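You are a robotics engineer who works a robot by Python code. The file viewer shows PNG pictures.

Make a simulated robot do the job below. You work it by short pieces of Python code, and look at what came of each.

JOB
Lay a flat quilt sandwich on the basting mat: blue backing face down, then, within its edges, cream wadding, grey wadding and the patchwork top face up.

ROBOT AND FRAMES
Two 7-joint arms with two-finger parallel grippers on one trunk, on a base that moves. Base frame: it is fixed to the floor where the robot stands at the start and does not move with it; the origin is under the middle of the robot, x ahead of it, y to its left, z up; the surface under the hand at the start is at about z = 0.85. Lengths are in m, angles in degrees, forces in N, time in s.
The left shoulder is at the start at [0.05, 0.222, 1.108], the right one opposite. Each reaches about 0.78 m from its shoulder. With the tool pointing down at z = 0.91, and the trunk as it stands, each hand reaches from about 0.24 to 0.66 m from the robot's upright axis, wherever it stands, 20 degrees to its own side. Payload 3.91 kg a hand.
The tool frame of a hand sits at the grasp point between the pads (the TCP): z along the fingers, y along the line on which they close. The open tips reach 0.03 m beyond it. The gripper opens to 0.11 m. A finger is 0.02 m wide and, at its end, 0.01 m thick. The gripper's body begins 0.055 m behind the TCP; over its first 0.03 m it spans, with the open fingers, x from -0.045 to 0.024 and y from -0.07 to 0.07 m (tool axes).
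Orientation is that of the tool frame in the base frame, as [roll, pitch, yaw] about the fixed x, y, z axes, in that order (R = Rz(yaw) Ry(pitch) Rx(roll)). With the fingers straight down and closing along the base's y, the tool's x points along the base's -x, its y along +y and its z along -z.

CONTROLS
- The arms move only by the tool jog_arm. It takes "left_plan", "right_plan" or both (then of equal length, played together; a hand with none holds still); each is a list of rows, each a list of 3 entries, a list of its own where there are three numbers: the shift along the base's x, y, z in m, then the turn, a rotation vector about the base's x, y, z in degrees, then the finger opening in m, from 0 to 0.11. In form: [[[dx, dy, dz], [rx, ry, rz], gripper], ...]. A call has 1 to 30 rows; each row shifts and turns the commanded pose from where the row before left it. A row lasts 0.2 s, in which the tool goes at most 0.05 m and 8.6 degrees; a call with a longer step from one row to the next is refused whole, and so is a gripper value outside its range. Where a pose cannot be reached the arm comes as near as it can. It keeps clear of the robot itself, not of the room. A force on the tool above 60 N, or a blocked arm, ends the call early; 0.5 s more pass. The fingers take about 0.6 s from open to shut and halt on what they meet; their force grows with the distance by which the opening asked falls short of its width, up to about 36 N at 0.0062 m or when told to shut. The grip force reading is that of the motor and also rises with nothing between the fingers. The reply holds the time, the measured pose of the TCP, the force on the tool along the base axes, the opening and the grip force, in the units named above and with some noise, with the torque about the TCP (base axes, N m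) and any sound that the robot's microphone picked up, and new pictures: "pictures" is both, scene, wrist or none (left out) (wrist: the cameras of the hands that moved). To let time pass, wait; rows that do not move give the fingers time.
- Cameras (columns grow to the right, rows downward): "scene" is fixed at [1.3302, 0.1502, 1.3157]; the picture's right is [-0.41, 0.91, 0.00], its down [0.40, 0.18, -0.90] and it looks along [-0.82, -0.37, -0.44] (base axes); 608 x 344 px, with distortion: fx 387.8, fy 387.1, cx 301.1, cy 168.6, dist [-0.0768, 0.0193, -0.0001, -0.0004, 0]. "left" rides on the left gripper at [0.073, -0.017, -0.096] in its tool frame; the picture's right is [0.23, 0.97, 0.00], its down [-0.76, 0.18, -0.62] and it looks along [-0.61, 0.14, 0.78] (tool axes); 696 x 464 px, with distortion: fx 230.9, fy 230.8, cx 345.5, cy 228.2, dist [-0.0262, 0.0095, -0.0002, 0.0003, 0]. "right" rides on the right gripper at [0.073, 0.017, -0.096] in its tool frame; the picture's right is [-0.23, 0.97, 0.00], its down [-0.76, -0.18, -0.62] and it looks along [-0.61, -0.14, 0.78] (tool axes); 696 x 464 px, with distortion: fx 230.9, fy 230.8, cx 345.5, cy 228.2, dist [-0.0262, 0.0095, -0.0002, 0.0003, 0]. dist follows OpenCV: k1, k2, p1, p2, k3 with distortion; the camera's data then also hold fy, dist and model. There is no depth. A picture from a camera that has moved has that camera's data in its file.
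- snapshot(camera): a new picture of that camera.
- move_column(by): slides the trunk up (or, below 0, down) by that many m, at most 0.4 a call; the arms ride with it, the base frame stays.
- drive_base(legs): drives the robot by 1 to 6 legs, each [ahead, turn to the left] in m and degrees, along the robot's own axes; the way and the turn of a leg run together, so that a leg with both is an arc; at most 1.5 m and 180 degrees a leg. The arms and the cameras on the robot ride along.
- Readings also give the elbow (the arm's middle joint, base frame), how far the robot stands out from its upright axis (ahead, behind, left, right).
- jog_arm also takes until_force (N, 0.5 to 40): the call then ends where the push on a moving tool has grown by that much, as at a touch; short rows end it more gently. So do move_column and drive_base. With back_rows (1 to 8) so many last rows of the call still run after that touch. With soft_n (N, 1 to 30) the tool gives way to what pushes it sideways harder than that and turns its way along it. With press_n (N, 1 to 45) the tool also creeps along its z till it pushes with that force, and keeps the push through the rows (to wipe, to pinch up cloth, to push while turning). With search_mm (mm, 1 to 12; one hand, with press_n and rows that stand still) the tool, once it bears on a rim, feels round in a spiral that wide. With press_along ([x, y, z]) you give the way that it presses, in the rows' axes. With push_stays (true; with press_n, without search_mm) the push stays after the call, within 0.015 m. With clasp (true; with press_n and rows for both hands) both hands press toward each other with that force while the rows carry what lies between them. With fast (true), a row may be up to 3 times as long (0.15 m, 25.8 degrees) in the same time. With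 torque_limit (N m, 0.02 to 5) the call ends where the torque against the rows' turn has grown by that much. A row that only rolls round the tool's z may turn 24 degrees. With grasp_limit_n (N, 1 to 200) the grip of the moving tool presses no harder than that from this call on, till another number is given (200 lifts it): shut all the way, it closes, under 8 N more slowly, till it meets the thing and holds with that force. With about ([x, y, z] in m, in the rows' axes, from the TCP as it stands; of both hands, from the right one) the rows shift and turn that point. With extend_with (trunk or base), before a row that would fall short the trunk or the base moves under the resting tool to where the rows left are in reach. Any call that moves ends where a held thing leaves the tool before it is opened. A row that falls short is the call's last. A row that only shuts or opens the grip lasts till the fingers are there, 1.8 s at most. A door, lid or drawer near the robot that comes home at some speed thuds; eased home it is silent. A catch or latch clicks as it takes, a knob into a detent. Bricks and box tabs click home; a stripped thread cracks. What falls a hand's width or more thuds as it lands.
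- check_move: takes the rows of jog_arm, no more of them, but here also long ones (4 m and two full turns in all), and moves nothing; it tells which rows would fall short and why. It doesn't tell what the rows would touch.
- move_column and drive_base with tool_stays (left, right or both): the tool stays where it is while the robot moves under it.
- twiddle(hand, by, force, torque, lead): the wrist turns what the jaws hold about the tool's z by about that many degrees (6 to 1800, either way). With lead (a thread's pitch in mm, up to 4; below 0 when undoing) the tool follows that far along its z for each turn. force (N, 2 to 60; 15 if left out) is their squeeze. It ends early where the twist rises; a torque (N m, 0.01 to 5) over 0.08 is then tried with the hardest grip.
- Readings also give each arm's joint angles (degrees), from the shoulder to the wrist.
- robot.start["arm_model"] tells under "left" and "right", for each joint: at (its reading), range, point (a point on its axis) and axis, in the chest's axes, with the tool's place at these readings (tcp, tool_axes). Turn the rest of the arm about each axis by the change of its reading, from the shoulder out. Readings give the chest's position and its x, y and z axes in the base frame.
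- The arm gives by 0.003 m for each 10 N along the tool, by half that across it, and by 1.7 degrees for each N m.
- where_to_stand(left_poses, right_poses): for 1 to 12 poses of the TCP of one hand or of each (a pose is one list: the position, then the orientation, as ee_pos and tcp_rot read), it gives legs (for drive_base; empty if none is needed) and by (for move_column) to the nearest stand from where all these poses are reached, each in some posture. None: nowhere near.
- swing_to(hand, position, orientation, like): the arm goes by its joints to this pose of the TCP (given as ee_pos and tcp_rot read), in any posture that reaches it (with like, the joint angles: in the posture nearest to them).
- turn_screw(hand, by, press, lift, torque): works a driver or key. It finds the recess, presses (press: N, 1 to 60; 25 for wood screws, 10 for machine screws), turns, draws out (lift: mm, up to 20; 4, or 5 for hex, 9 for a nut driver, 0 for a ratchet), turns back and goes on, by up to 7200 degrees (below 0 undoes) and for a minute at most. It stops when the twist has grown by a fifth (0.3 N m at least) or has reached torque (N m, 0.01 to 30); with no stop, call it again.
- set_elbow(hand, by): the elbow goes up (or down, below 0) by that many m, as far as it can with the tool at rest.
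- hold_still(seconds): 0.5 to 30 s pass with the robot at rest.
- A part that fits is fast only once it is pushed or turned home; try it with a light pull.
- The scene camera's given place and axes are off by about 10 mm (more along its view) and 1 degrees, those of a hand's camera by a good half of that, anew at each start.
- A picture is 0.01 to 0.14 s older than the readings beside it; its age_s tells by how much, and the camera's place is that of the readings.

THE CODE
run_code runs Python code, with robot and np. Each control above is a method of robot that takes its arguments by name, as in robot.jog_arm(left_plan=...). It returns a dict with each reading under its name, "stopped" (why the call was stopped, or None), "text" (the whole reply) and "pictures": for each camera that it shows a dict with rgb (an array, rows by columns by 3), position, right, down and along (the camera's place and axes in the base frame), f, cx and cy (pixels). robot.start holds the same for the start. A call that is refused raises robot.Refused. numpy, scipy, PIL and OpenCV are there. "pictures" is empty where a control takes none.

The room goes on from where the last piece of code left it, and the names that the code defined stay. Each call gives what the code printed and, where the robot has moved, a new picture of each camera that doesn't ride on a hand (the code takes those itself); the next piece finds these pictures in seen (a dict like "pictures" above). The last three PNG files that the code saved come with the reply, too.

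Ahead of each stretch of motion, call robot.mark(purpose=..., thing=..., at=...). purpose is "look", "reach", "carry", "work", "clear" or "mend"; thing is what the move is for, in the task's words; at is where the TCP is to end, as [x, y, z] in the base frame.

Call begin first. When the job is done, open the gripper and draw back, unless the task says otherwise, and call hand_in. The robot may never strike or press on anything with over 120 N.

Request:
begin()

```text
The code runs in /workdir/runs/start0.
clock: 0.0
left_ee_pos: [0.3961, 0.0808, 1.1258]
left_tcp_rot: [-180.0, 0.0, -179.9]
left_contact_force: [0.0, 0.5, 1.0]
left_moment: [-0.01, -0.03, 0.0]
left_finger_gap: 0.1097
left_finger_force: 0.0
left_joint angles: [110.5, 25.8, -76.1, 94.3, -68.5, 110.4, -105.2]
left_elbow: [0.3072, 0.3371, 1.2079]
right_ee_pos: [0.3234, -0.2411, 1.0625]
right_tcp_rot: [-180.0, -0.1, -180.0]
right_contact_force: [0.2, -0.8, -0.2]
right_moment: [0.0, 0.02, -0.03]
right_finger_gap: 0.1101
right_finger_force: 0.1
right_joint angles: [-14.8, 131.6, 32.2, 124.2, 130.0, -77.2, 46.9]
right_elbow: [0.1176, -0.4351, 1.3023]
trunk travel left (down, up): [-0.35, 0.132]
robot x, y, heading: [-0.0018, 0.0013, 0.3]
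stands out: [0.44, 0.293, 0.4, 0.511]
chest position: [0.0002, -0.0012, 1.1087]
chest axes: [[1.0, 0.0, 0.0], [0.0, 1.0, 0.0], [0.0, 0.0, 1.0]]
at 0 s; pictures: scene
```

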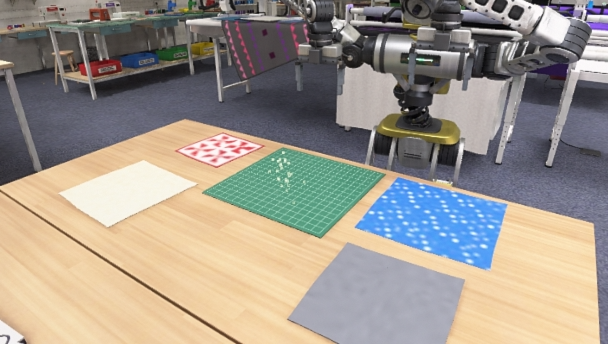

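```python
import numpy as np, cv2
from PIL import Image
print(robot.start.keys())
for k,v in robot.start.items():
    if k not in('pictures',): print(k, v)
P={}
for c in ['scene','left','right']:
    r=robot.snapshot(camera=c)
    p=r['pictures'][c]; P[c]=p
    print(c,{k:v for k,v in p.items() if k!='rgb'})
    im=Image.fromarray(p['rgb']); im.resize((im.width*2,im.height*2),Image.LANCZOS).save(c+'0.png')
```

```text
dict_keys(['stopped', 'text', 'clock', 'left_ee_pos', 'left_tcp_rot', 'left_contact_force', 'left_moment', 'left_finger_gap', 'left_finger_force', 'left_joint angles', 'left_elbow', 'right_ee_pos', 'right_tcp_rot', 'right_contact_force', 'right_moment', 'right_finger_gap', 'right_finger_force', 'right_joint angles', 'right_elbow', 'trunk travel left (down, up)', 'robot x, y, heading', 'stands out', 'chest position', 'chest axes', 'pictures', 'arm_model'])
stopped None
text clock: 0.0
left_ee_pos: [0.3961, 0.0808, 1.1258]
left_tcp_rot: [-180.0, 0.0, -179.9]
left_contact_force: [0.0, 0.5, 1.0]
left_moment: [-0.01, -0.03, 0.0]
left_finger_gap: 0.1097
left_finger_force: 0.0
left_joint angles: [110.5, 25.8, -76.1, 94.3, -68.5, 110.4, -105.2]
left_elbow: [0.3072, 0.3371, 1.2079]
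right_ee_pos: [0.3234, -0.2411, 1.0625]
right_tcp_rot: [-180.0, -0.1, -180.0]
right_contact_force: [0.2, -0.8, -0.2]
right_moment: [0.0, 0.02, -0.03]
right_finger_gap: 0.1101
right_finger_force: 0.1
right_joint angles: [-14.8, 131.6, 32.2, 124.2, 130.0, -77.2, 46.9]
right_elbow: [0.1176, -0.4351, 1.3023]
trunk travel left (down, up): [-0.35, 0.132]
robot x, y, heading: [-0.0018, 0.0013, 0.3]
stands out: [0.44, 0.293, 0.4, 0.511]
chest position: [0.0002, -0.0012, 1.1087]
chest axes: [[1.0, 0.0, 0.0], [0.0, 1.0, 0.0], [0.0, 0.0, 1.0]]
clock 0.0
left_ee_pos [0.3961, 0.0808, 1.1258]
left_tcp_rot [-180.0, 0.0, -179.9]
left_contact_force [0.0, 0.5, 1.0]
left_moment [-0.01, -0.03, 0.0]
left_finger_gap 0.1097
left_finger_force 0.0
left_joint angles [110.5, 25.8, -76.1, 94.3, -68.5, 110.4, -105.2]
left_elbow [0.3072, 0.3371, 1.2079]
right_ee_pos [0.3234, -0.2411, 1.0625]
right_tcp_rot [-180.0, -0.1, -180.0]
right_contact_force [0.2, -0.8, -0.2]
right_moment [0.0, 0.02, -0.03]
right_finger_gap 0.1101
right_finger_force 0.1
right_joint angles [-14.8, 131.6, 32.2, 124.2, 130.0, -77.2, 46.9]
right_elbow [0.1176, -0.4351, 1.3023]
trunk travel left (down, up) [-0.35, 0.132]
robot x, y, heading [-0.0018, 0.0013, 0.3]
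stands out [0.44, 0.293, 0.4, 0.511]
chest position [0.0002, -0.0012, 1.1087]
chest axes [[1.0, 0.0, 0.0], [0.0, 1.0, 0.0], [0.0, 0.0, 1.0]]
arm_model {'left': {'at': [110.54, 25.82, -76.09, 94.35, -68.53, 110.37, -105.19], 'range': [[-66.0, 170.0], [-23.0, 147.0], [-147.0, 147.0], [2.0, 144.0], [-164.0, 164.0], [-115.0, 115.0], [-172.0, 172.0]], 'point': [[0.05, 0.1578, 0.0], [0.05, 0.2222, 0.0], [0.1253, 0.2611, 0.0282], [0.3071, 0.3344, 0.1015], [0.3471, 0.2584, 0.1405], [0.3954, 0.0813, 0.2087], [0.3954, 0.0813, 0.1537]], 'axis': [[0.0, -1.0, 0.0], [-0.3509, 0.0, 0.9364], [-0.8429, -0.4355, -0.3159], [0.4387, -0.2165, -0.8722], [-0.2467, 0.9043, -0.3485], [0.9647, 0.2632, 0.0002], [-0.0003, 0.0004, 1.0]], 'slides': [False, False, False, False, False, False, False], 'tcp': [0.3955, 0.0812, 0.0187], 'tool_axes': [[-1.0, -0.0012, -0.0003], [-0.0012, 1.0, -0.0004], [0.0003, -0.0004, -1.0]]}, 'right': {'at': [-14.75, 131.63, 32.17, 124.2, 129.99, -77.23, 46.91], 'range': [[-66.0, 170.0], [-23.0, 147.0], [-147.0, 147.0], [2.0, 144.0], [-164.0, 164.0], [-115.0, 115.0], [-172.0, 172.0]], 'point': [[0.05, -0.1578, 0.0], [0.05, -0.2222, 0.0], [0.0651, -0.289, 0.0574], [0.1187, -0.4376, 0.1946], [0.1932, -0.3803, 0.1867], [0.3236, -0.2407, 0.1435], [0.3236, -0.2407, 0.0885]], 'axis': [[0.0, -1.0, 0.0], [-0.967, 0.0, 0.2546], [0.1692, -0.7474, 0.6424], [-0.3539, 0.5623, 0.7474], [0.6657, 0.7127, -0.221], [0.7307, -0.6827, -0.0003], [-0.0002, 0.0003, -1.0]], 'slides': [False, False, False, False, False, False, False], 'tcp': [0.3236, -0.2407, -0.0465], 'tool_axes': [[-1.0, -0.0007, 0.0002], [-0.0007, 1.0, 0.0003], [-0.0002, 0.0003, -1.0]]}}
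scene {'position': array([1.3302, 0.1502, 1.3157]), 'right': array([-0.4148,  0.9099,  0.    ]), 'down': array([ 0.4021,  0.1833, -0.8971]), 'along': array([-0.8162, -0.3721, -0.4419]), 'f': 387.8, 'cx': 301.1, 'cy': 168.6, 'fy': 387.1, 'dist': array([-0.0768,  0.0193, -0.0001, -0.0004,  0.    ]), 'model': 'radial', 'age_s': 0.059}
left {'position': array([0.3219, 0.0646, 1.2228]), 'right': array([-2.293e-01,  9.734e-01, -7.000e-04]), 'down': array([0.7613, 0.1798, 0.623 ]), 'along': array([ 0.6066,  0.1423, -0.7822]), 'f': 230.9, 'cx': 345.5, 'cy': 228.2, 'fy': 230.8, 'dist': array([-0.0262,  0.0095, -0.0002,  0.0003,  0.    ]), 'model': 'radial', 'age_s': 0.04}
right {'position': array([ 0.2516, -0.2235,  1.1568]), 'right': array([ 0.2251,  0.9743, -0.0016]), 'down': array([ 0.7628, -0.1752,  0.6225]), 'along': array([ 0.6062, -0.1414, -0.7826]), 'f': 230.9, 'cx': 345.5, 'cy': 228.2, 'fy': 230.8, 'dist': array([-0.0262,  0.0095, -0.0002,  0.0003,  0.    ]), 'model': 'radial', 'age_s': 0.047}
at 0 s; pictures: scene0.png, left0.png, right0.png
```

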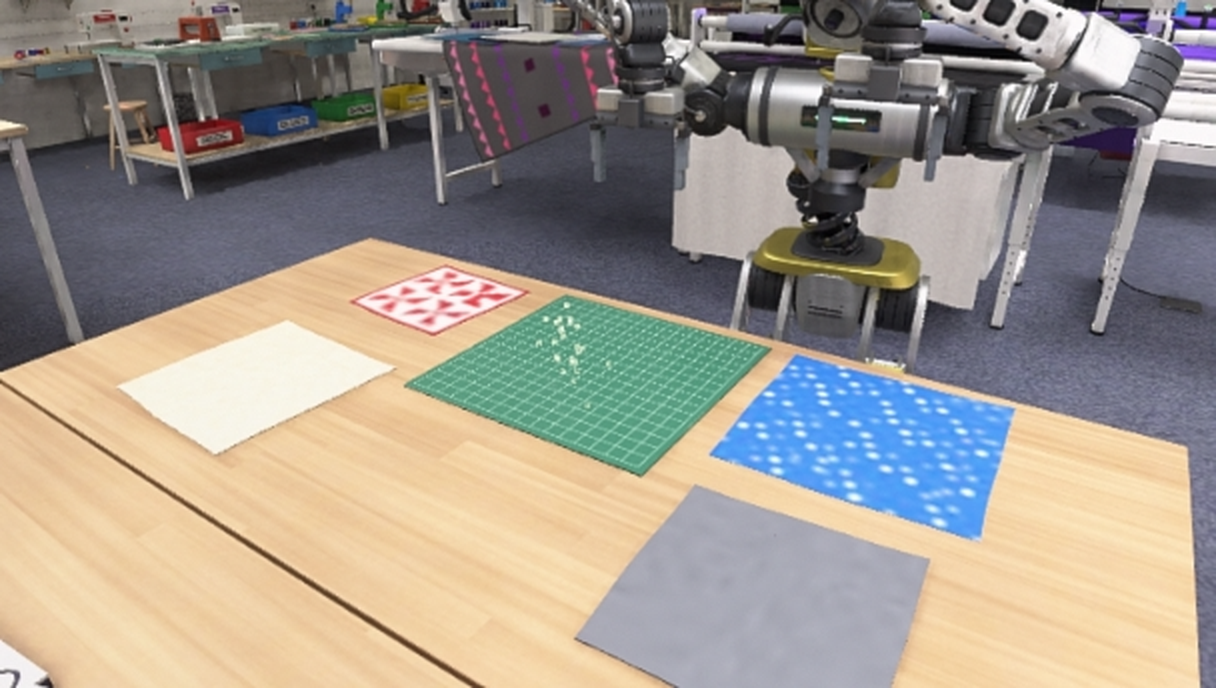

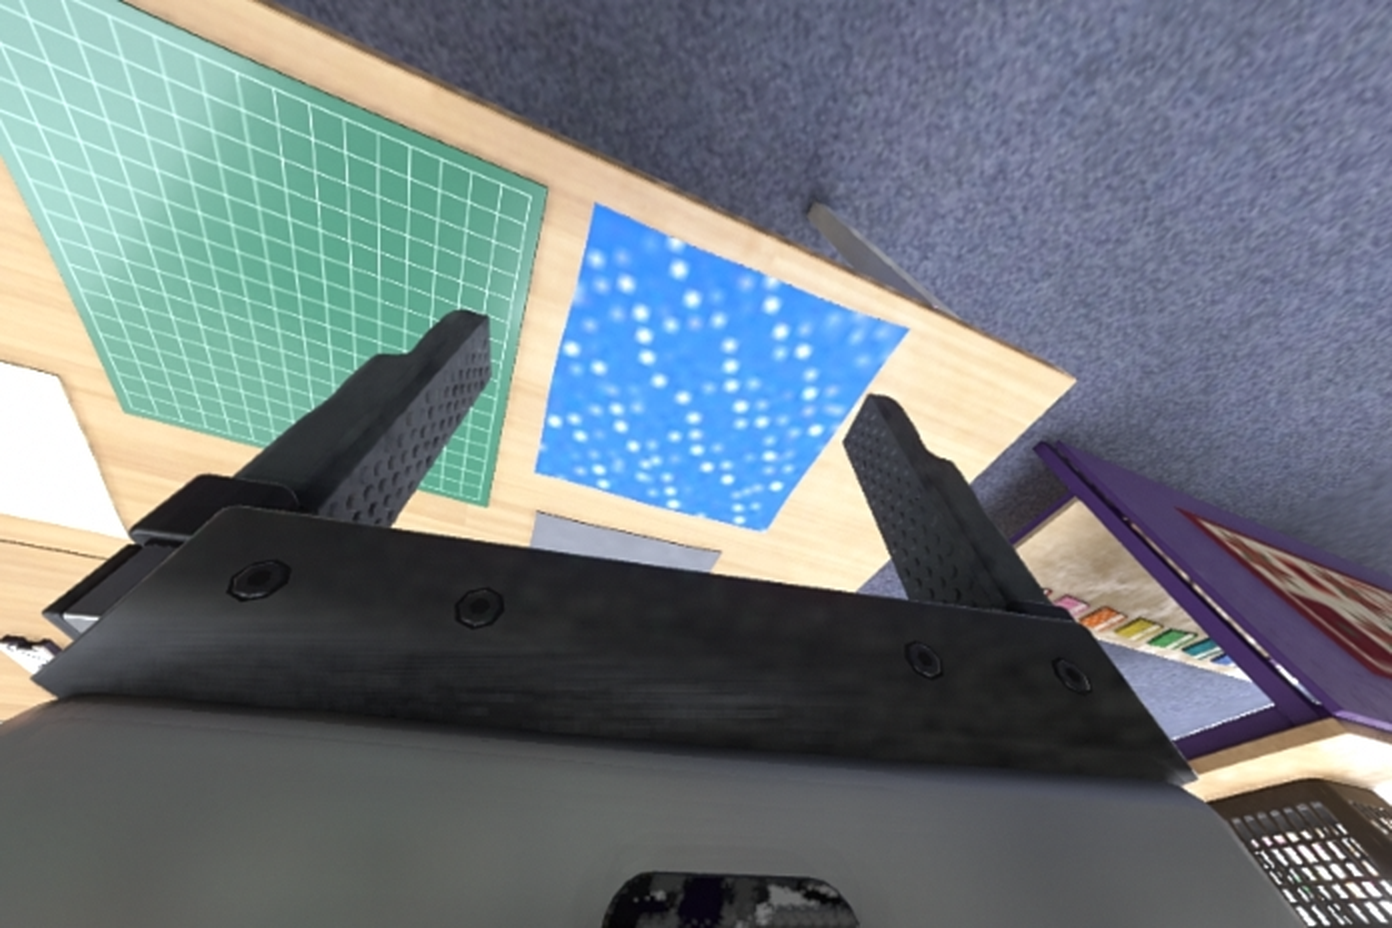

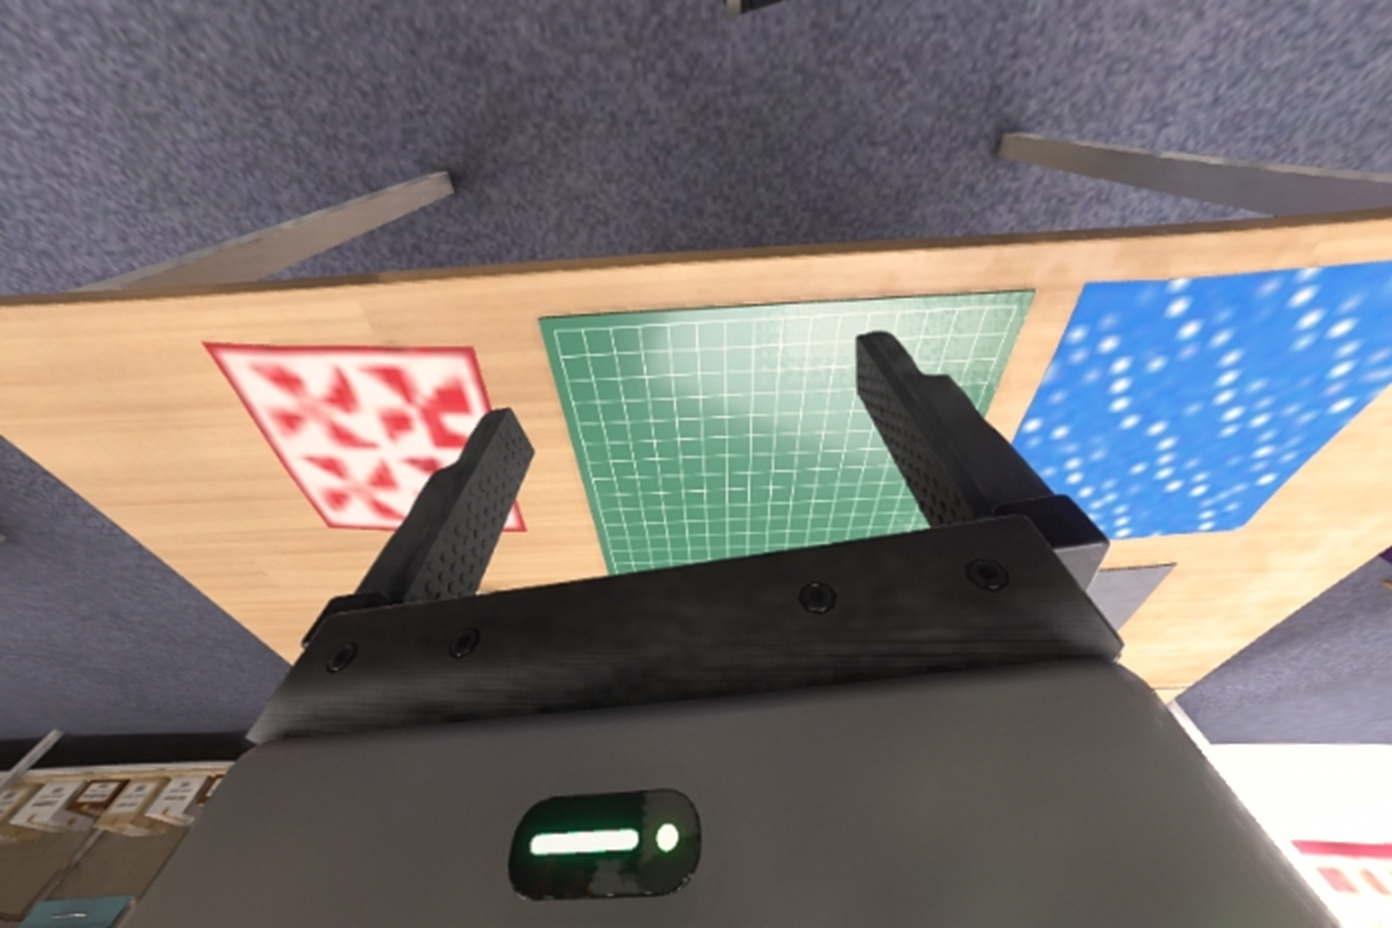

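```python
def proj(p,X):
    X=np.asarray(X,float); d=X-p['position']
    x=d@p['right']; y=d@p['down']; z=d@p['along']
    z=np.where(z<1e-3,np.nan,z)
    a=x/z;b=y/z;r2=a*a+b*b
    k1,k2,p1,p2,k3=p['dist']
    s=1+k1*r2+k2*r2*r2+k3*r2**3
    u=a*s+2*p1*a*b+p2*(r2+2*a*a); v=b*s+p1*(r2+2*b*b)+2*p2*a*b
    return np.stack([u*p['f']+p['cx'],v*p['fy']+p['cy']],-1)
def ray(p,uv):
    K=np.array([[p['f'],0,p['cx']],[0,p['fy'],p['cy']],[0,0,1]])
    n=cv2.undistortPointsIter(np.array(uv,float).reshape(-1,1,2),K,np.array(p['dist'],float),None,None,(3,100,1e-9)).reshape(-1,2)
    d=n[:,:1]*p['right']+n[:,1:]*p['down']+p['along']
    return d/np.linalg.norm(d,axis=1,keepdims=True)
def back(p,uv,z=0.85):
    d=ray(p,uv); t=(z-p['position'][2])/d[:,2]
    return p['position']+d*t[:,None]
def ortho(p,z=0.85,xr=(0.15,1.15),yr=(-0.8,0.7),res=0.001,grid=True):
    xs=np.arange(xr[1],xr[0],-res); ys=np.arange(yr[1],yr[0],-res)
    XX,YY=np.meshgrid(xs,ys,indexing='ij')
    uv=proj(p,np.stack([XX,YY,np.full_like(XX,z)],-1)).astype(np.float32)
    uv=np.nan_to_num(uv,nan=-10)
    o=cv2.remap(p['rgb'],uv[...,0],uv[...,1],cv2.INTER_CUBIC)
    if grid:
        o=o.copy()
        for x in np.arange(np.ceil(xr[0]*10)/10,xr[1],0.1):
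            r=int(round((xr[1]-x)/res)); cv2.line(o,(0,r),(o.shape[1],r),(0,0,0),1); cv2.putText(o,'%.1f'%x,(2,r-2),0,0.5,(255,0,0),1)
        for y in np.arange(np.ceil(yr[0]*10)/10,yr[1],0.1):
            c=int(round((yr[1]-y)/res)); cv2.line(o,(c,0),(c,o.shape[0]),(0,0,0),1); cv2.putText(o,'%.1f'%y,(c+2,12),0,0.5,(255,0,0),1)
    return o
for c in P: Image.fromarray(ortho(P[c])).save('o_'+c+'.png')
```

```text
at 0 s; pictures: o_scene.png, o_left.png, o_right.png
```

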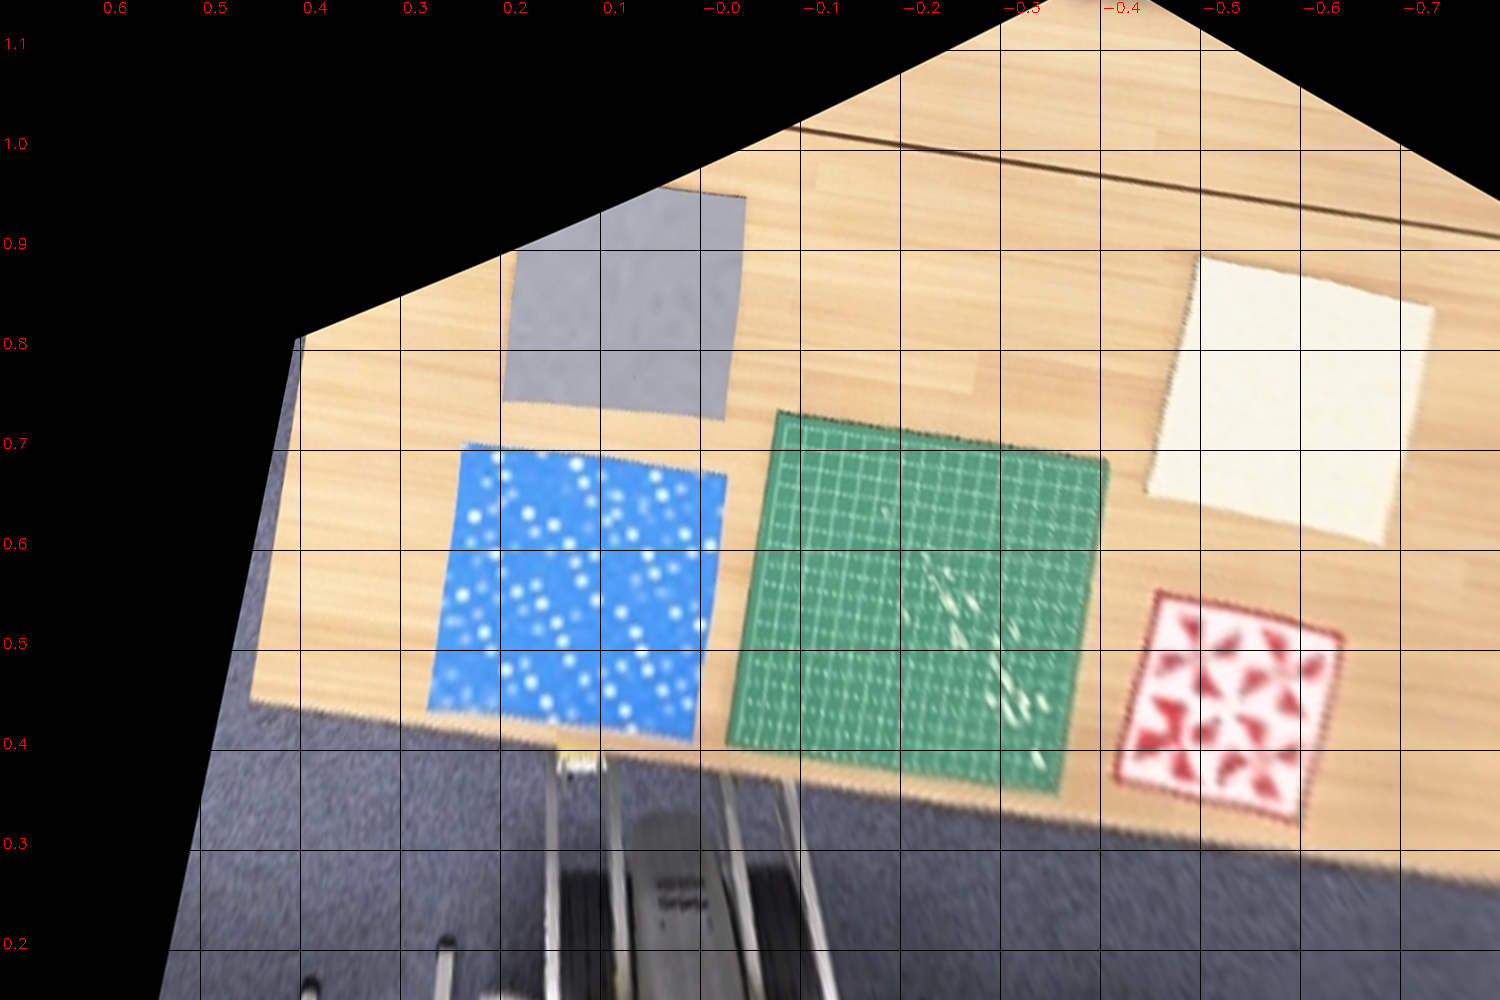

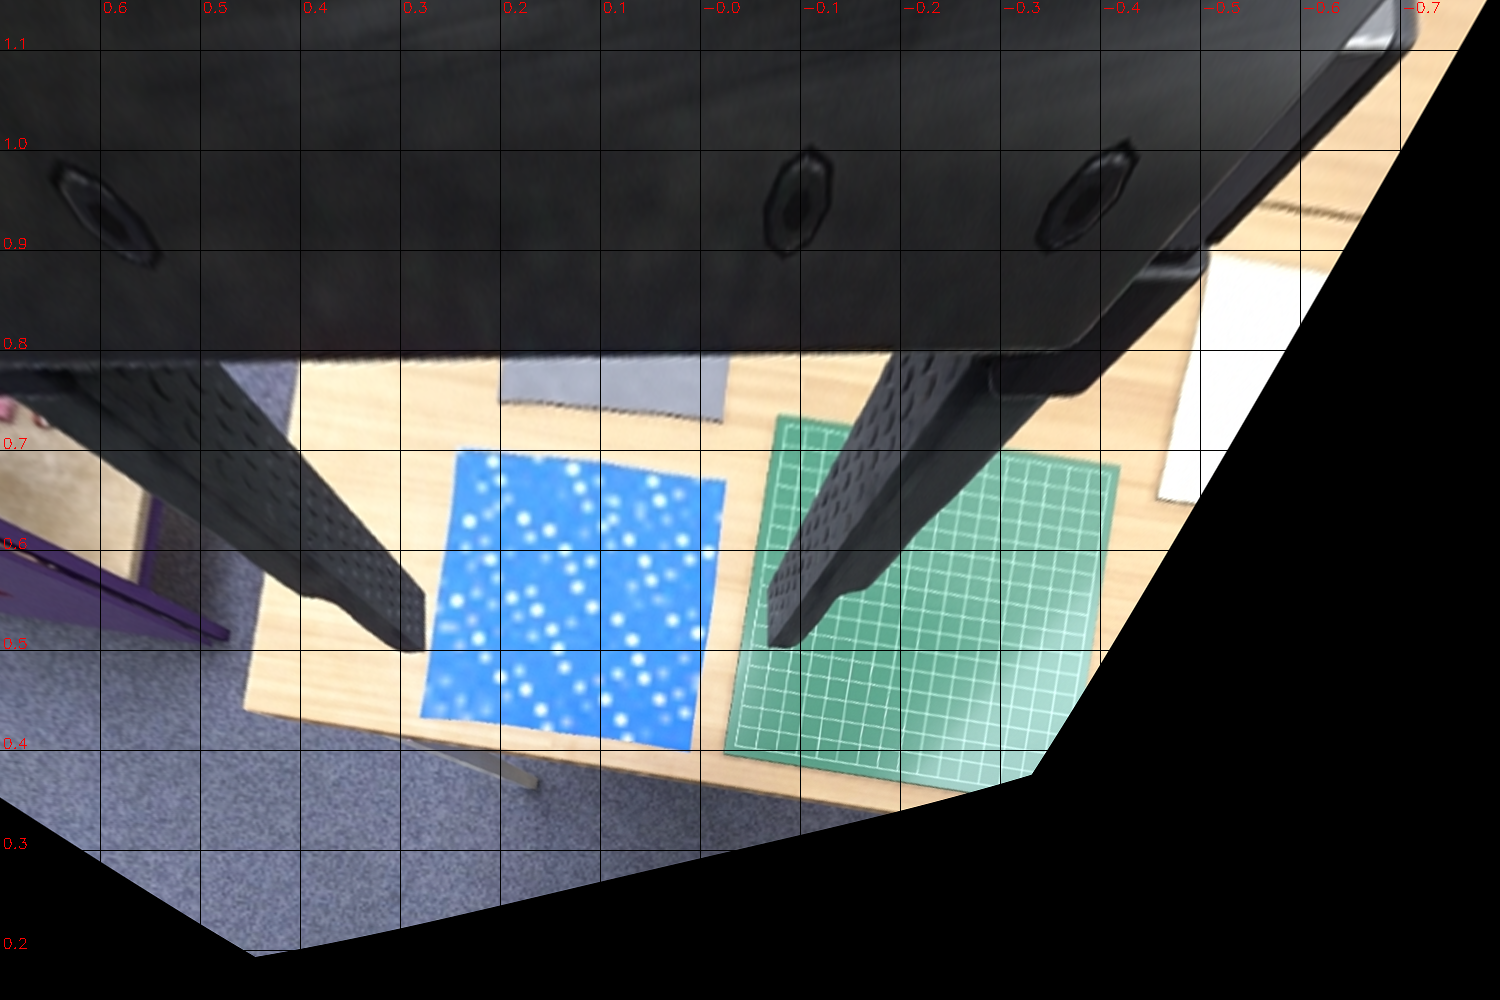

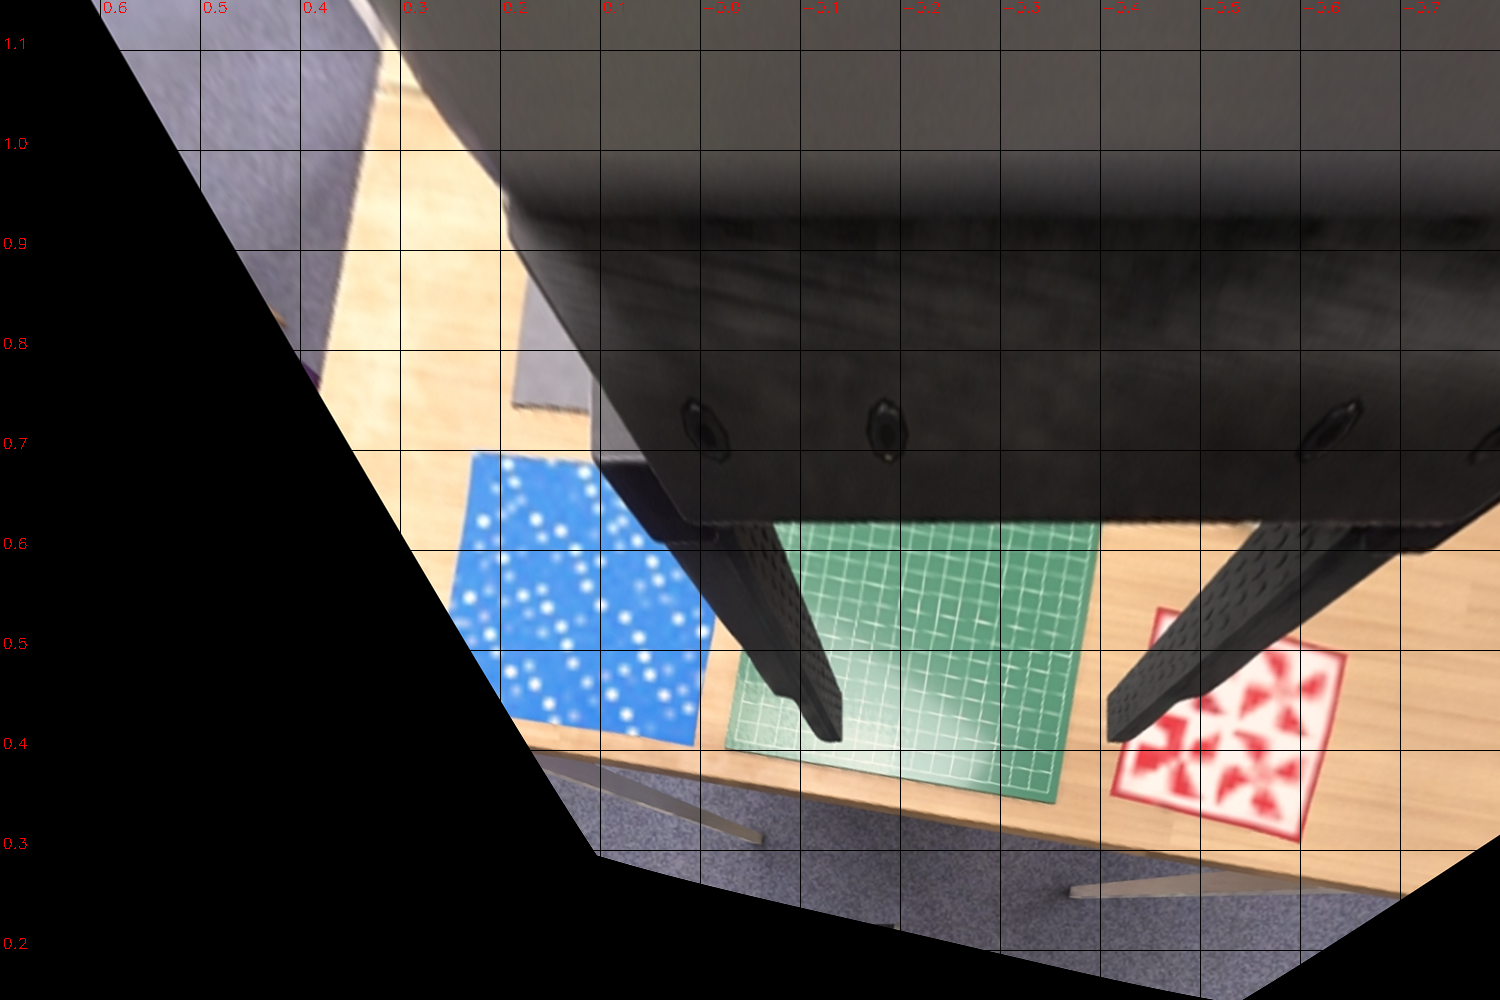

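```python
print('legs',back(P['right'],[[225,92],[501,73]],0.0), back(P['left'],[[407,104]],0.0))
for z in (0.05,0.2,0.4): print(z, back(P['right'],[[366,7],[390,1]],z))
def crop(p,box,s,name):
    im=Image.fromarray(p['rgb']).crop(box); im.resize((im.width*s,im.height*s),Image.LANCZOS).save(name)
crop(P['scene'],(280,0,608,220),4,'a.png')
crop(P['right'],(80,150,300,290),6,'b.png')
crop(P['scene'],(40,110,300,240),5,'c.png')
for nm,L,R in [('grey',[0.76,0.18,0.88,180,0,174],[0.745,-0.005,0.88,180,0,174]),('cream',[0.67,-0.475,0.88,180,0,168],[0.625,-0.67,0.88,180,0,168]),
   ('mat far',[0.68,-0.12,0.88,180,0,171],[0.64,-0.35,0.88,180,0,171]),('top',[0.37,-0.43,0.88,180,0,168],[0.335,-0.58,0.88,180,0,168])]:
    r=robot.where_to_stand(left_poses=[L],right_poses=[R]); print(nm,r)
```

```text
legs [[ 0.28289221 -0.77690085  0.        ]
 [ 0.48056151  0.39322707  0.        ]] [[0.46615659 0.39861961 0.        ]]
0.05 [[ 0.15891271 -0.13041226  0.05      ]
 [ 0.16258423 -0.04673733  0.05      ]]
0.2 [[ 0.17147423 -0.14302805  0.2       ]
 [ 0.17464816 -0.07069324  0.2       ]]
0.4 [[ 0.18822293 -0.15984911  0.4       ]
 [ 0.19073341 -0.10263445  0.4       ]]
grey {'stopped': None, 'text': 'legs: [[0.0, 18.4], [0.2372, 0.0], [0.0, -18.4]]\nby: 0.0', 'legs': [[0.0, 18.4], [0.2372, 0.0], [0.0, -18.4]], 'by': 0.0, 'pictures': {}}
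cream {'stopped': None, 'text': 'legs: [[0.0, -71.6], [0.4743, 0.0], [0.0, 56.6]]\nby: 0.0', 'legs': [[0.0, -71.6], [0.4743, 0.0], [0.0, 56.6]], 'by': 0.0, 'pictures': {}}
mat far {'stopped': None, 'text': 'legs: [[0.0, -18.4], [0.2372, 0.0], [0.0, 3.4]]\nby: 0.0', 'legs': [[0.0, -18.4], [0.2372, 0.0], [0.0, 3.4]], 'by': 0.0, 'pictures': {}}
top {'stopped': None, 'text': 'legs: [[0.0, -76.0], [0.3092, 0.0], [0.0, 76.0]]\nby: 0.0', 'legs': [[0.0, -76.0], [0.3092, 0.0], [0.0, 76.0]], 'by': 0.0, 'pictures': {}}
at 0 s; pictures: scene, a.png, b.png, c.png
```

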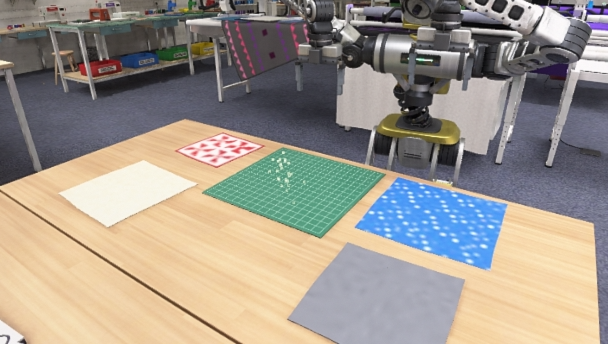

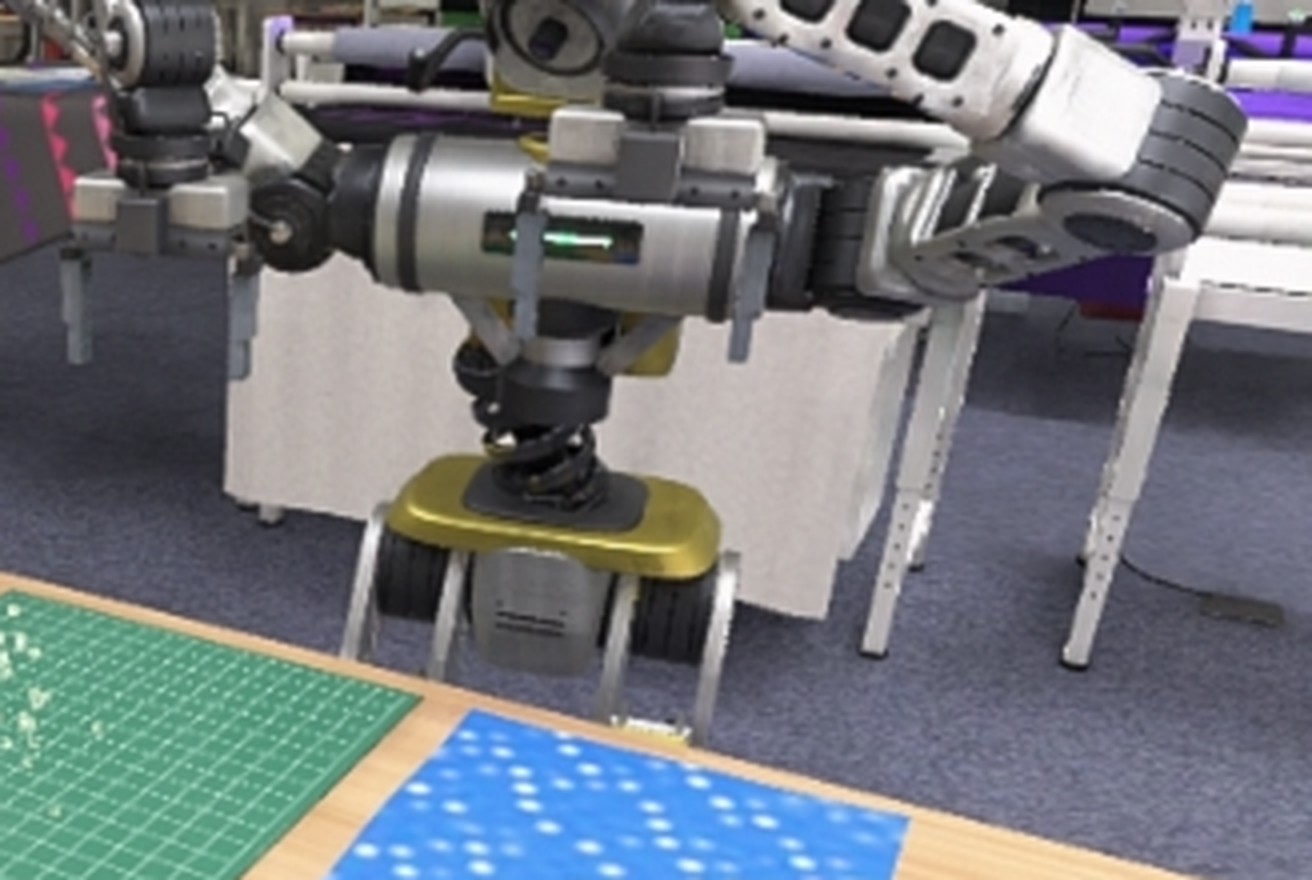

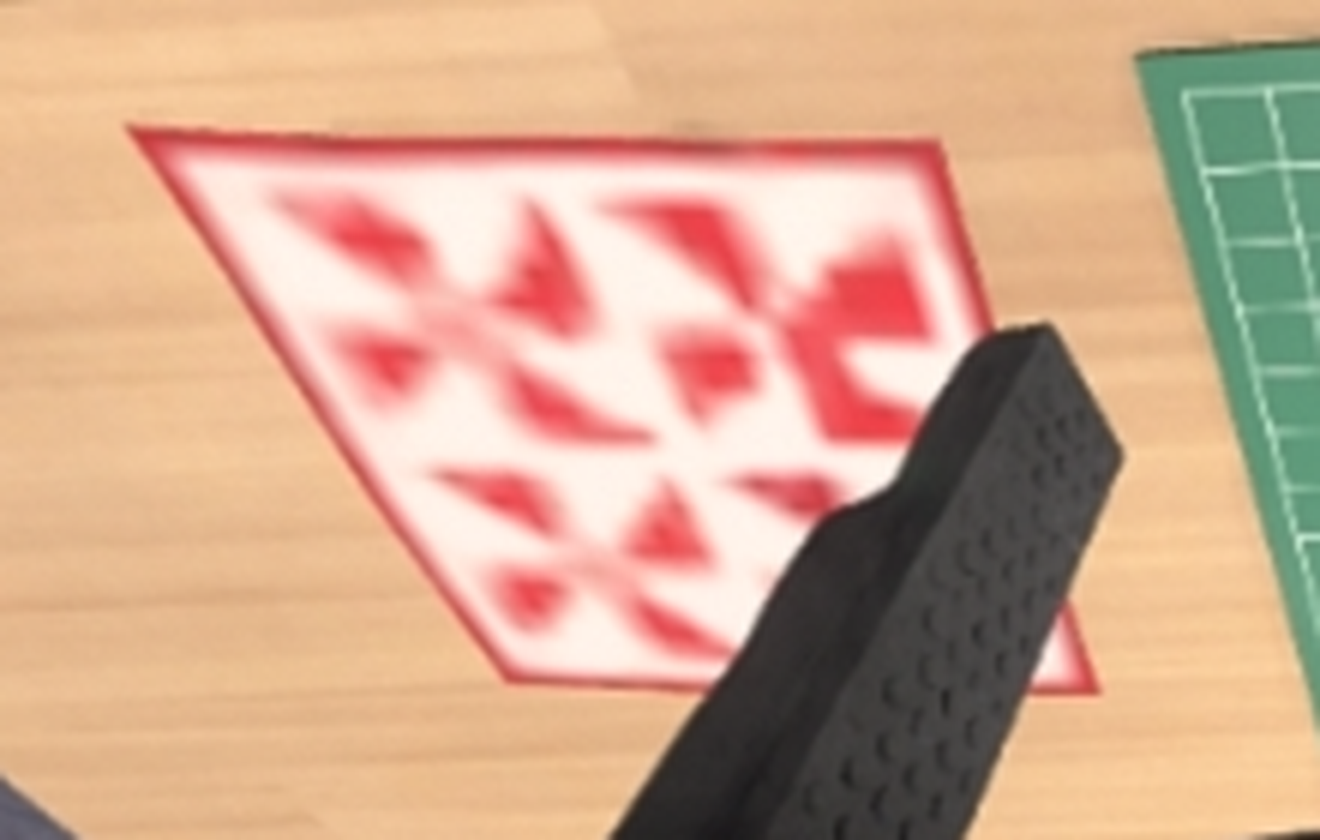

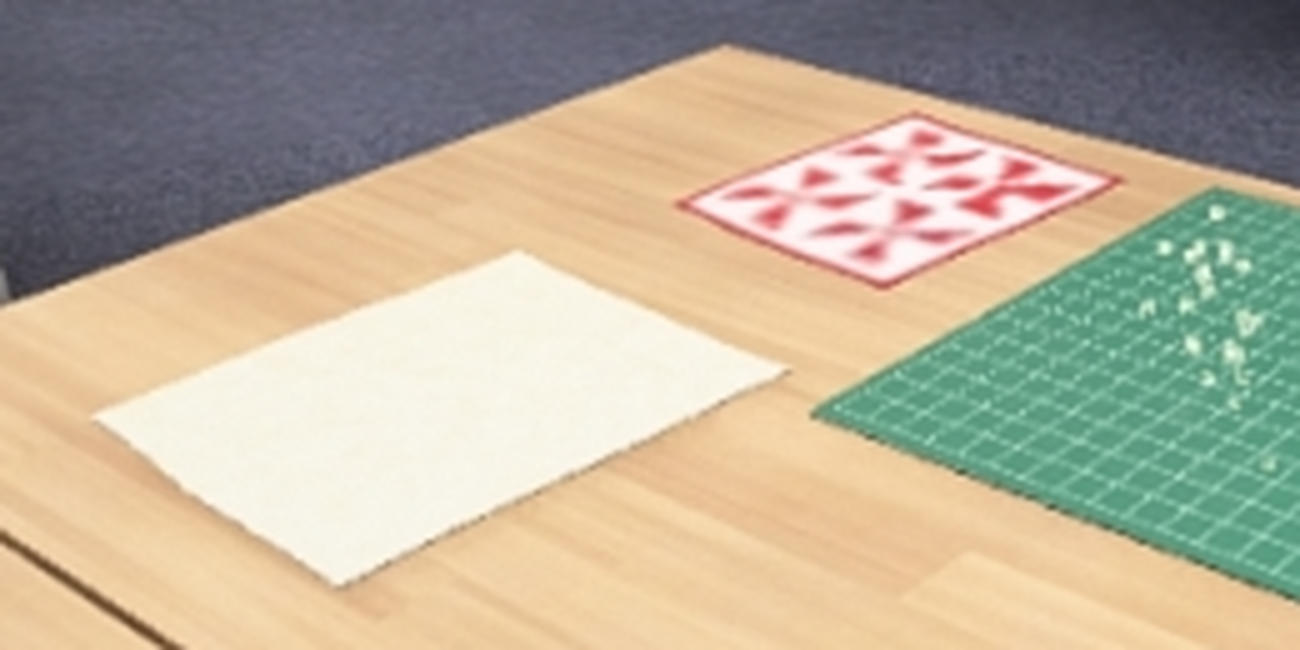

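```python
from scipy.spatial.transform import Rotation as Rot
def RPY(a): return Rot.from_euler('xyz',a,degrees=True).as_matrix()
S=robot.start
def overlay_fingers(p,pos,R,gap,name,s=4,box=None):
    im=cv2.resize(p['rgb'],None,fx=s,fy=s,interpolation=cv2.INTER_CUBIC)
    for sy in(-1,1):
        for dx in(-.01,.01):
            for dy in (0,0.01):
                X=np.array(pos)+R@np.array([dx,sy*(gap/2+dy),0.03])
                uv=(proj(p,X)+0.5)*s-0.5
                cv2.circle(im,(int(round(uv[0])),int(round(uv[1]))),3,(255,0,0) if dy==0 else (255,255,0),-1)
    if box: im=im[box[1]*s:box[3]*s,box[0]*s:box[2]*s]
    Image.fromarray(im).save(name)
overlay_fingers(P['left'],S['left_ee_pos'],RPY(S['left_tcp_rot']),0.11,'a.png',5,(190,130,490,270))
overlay_fingers(P['right'],S['right_ee_pos'],RPY(S['right_tcp_rot']),0.11,'b.png',5,(200,130,500,270))
for x in (0.8,0.85,0.9,1.0):
    r=robot.where_to_stand(left_poses=[[x,-0.1,0.88,180,0,171]],right_poses=[[x-0.03,-0.33,0.88,180,0,171]]); print(x,r['text'])
print(robot.check_move(left_plan=[[[0.25,0.14,-0.245],[0,0,84],0.04]],right_plan=[[[0.33,0.24,-0.18],[0,0,-96],0.04]]))
```

```text
0.8 legs: [[0.0, -18.4], [0.2372, 0.0], [0.0, 3.4]]
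by: 0.0
0.85 legs: None
by: None
0.9 legs: None
by: None
1.0 legs: None
by: None
{'stopped': None, 'text': 'left hand would fall short: row 1 (row 1: the arm is stretched; short by 0.013 m and 3.0 degrees; no clear posture reaches the last pose from here; it does with the base 0.1 m ahead and 0.0 to the left; it does with the tool turned by [-3.0, -30.0, 0.0] degrees about the base axes; with extend_with the robot looks for a place from which the rows are in reach)\nright hand would fall short: row 1 (row 1: joint 1, 2 at its end (1 is at the shoulder); short by 0.258 m and 55.0 degrees; no clear posture reaches the last pose from here; it does with the base 0.2 m ahead and 0.0 to the left; with extend_with the robot looks for a place from which the rows are in reach)', 'left hand would fall short': 'row 1 (row 1: the arm is stretched; short by 0.013 m and 3.0 degrees; no clear posture reaches the last pose from here; it does with the base 0.1 m ahead and 0.0 to the left; it does with the tool turned by [-3.0, -30.0, 0.0] degrees about the base axes; with extend_with the robot looks for a place from which the rows are in reach)', 'right hand would fall short': 'row 1 (row 1: joint 1, 2 at its end (1 is at the shoulder); short by 0.258 m and 55.0 degrees; no clear posture reaches the last pose from here; it does with the base 0.2 m ahead and 0.0 to the left; with extend_with the robot looks for a place from which the rows are in reach)', 'pictures': {}}
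at 0 s; pictures: scene, a.png, b.png
```

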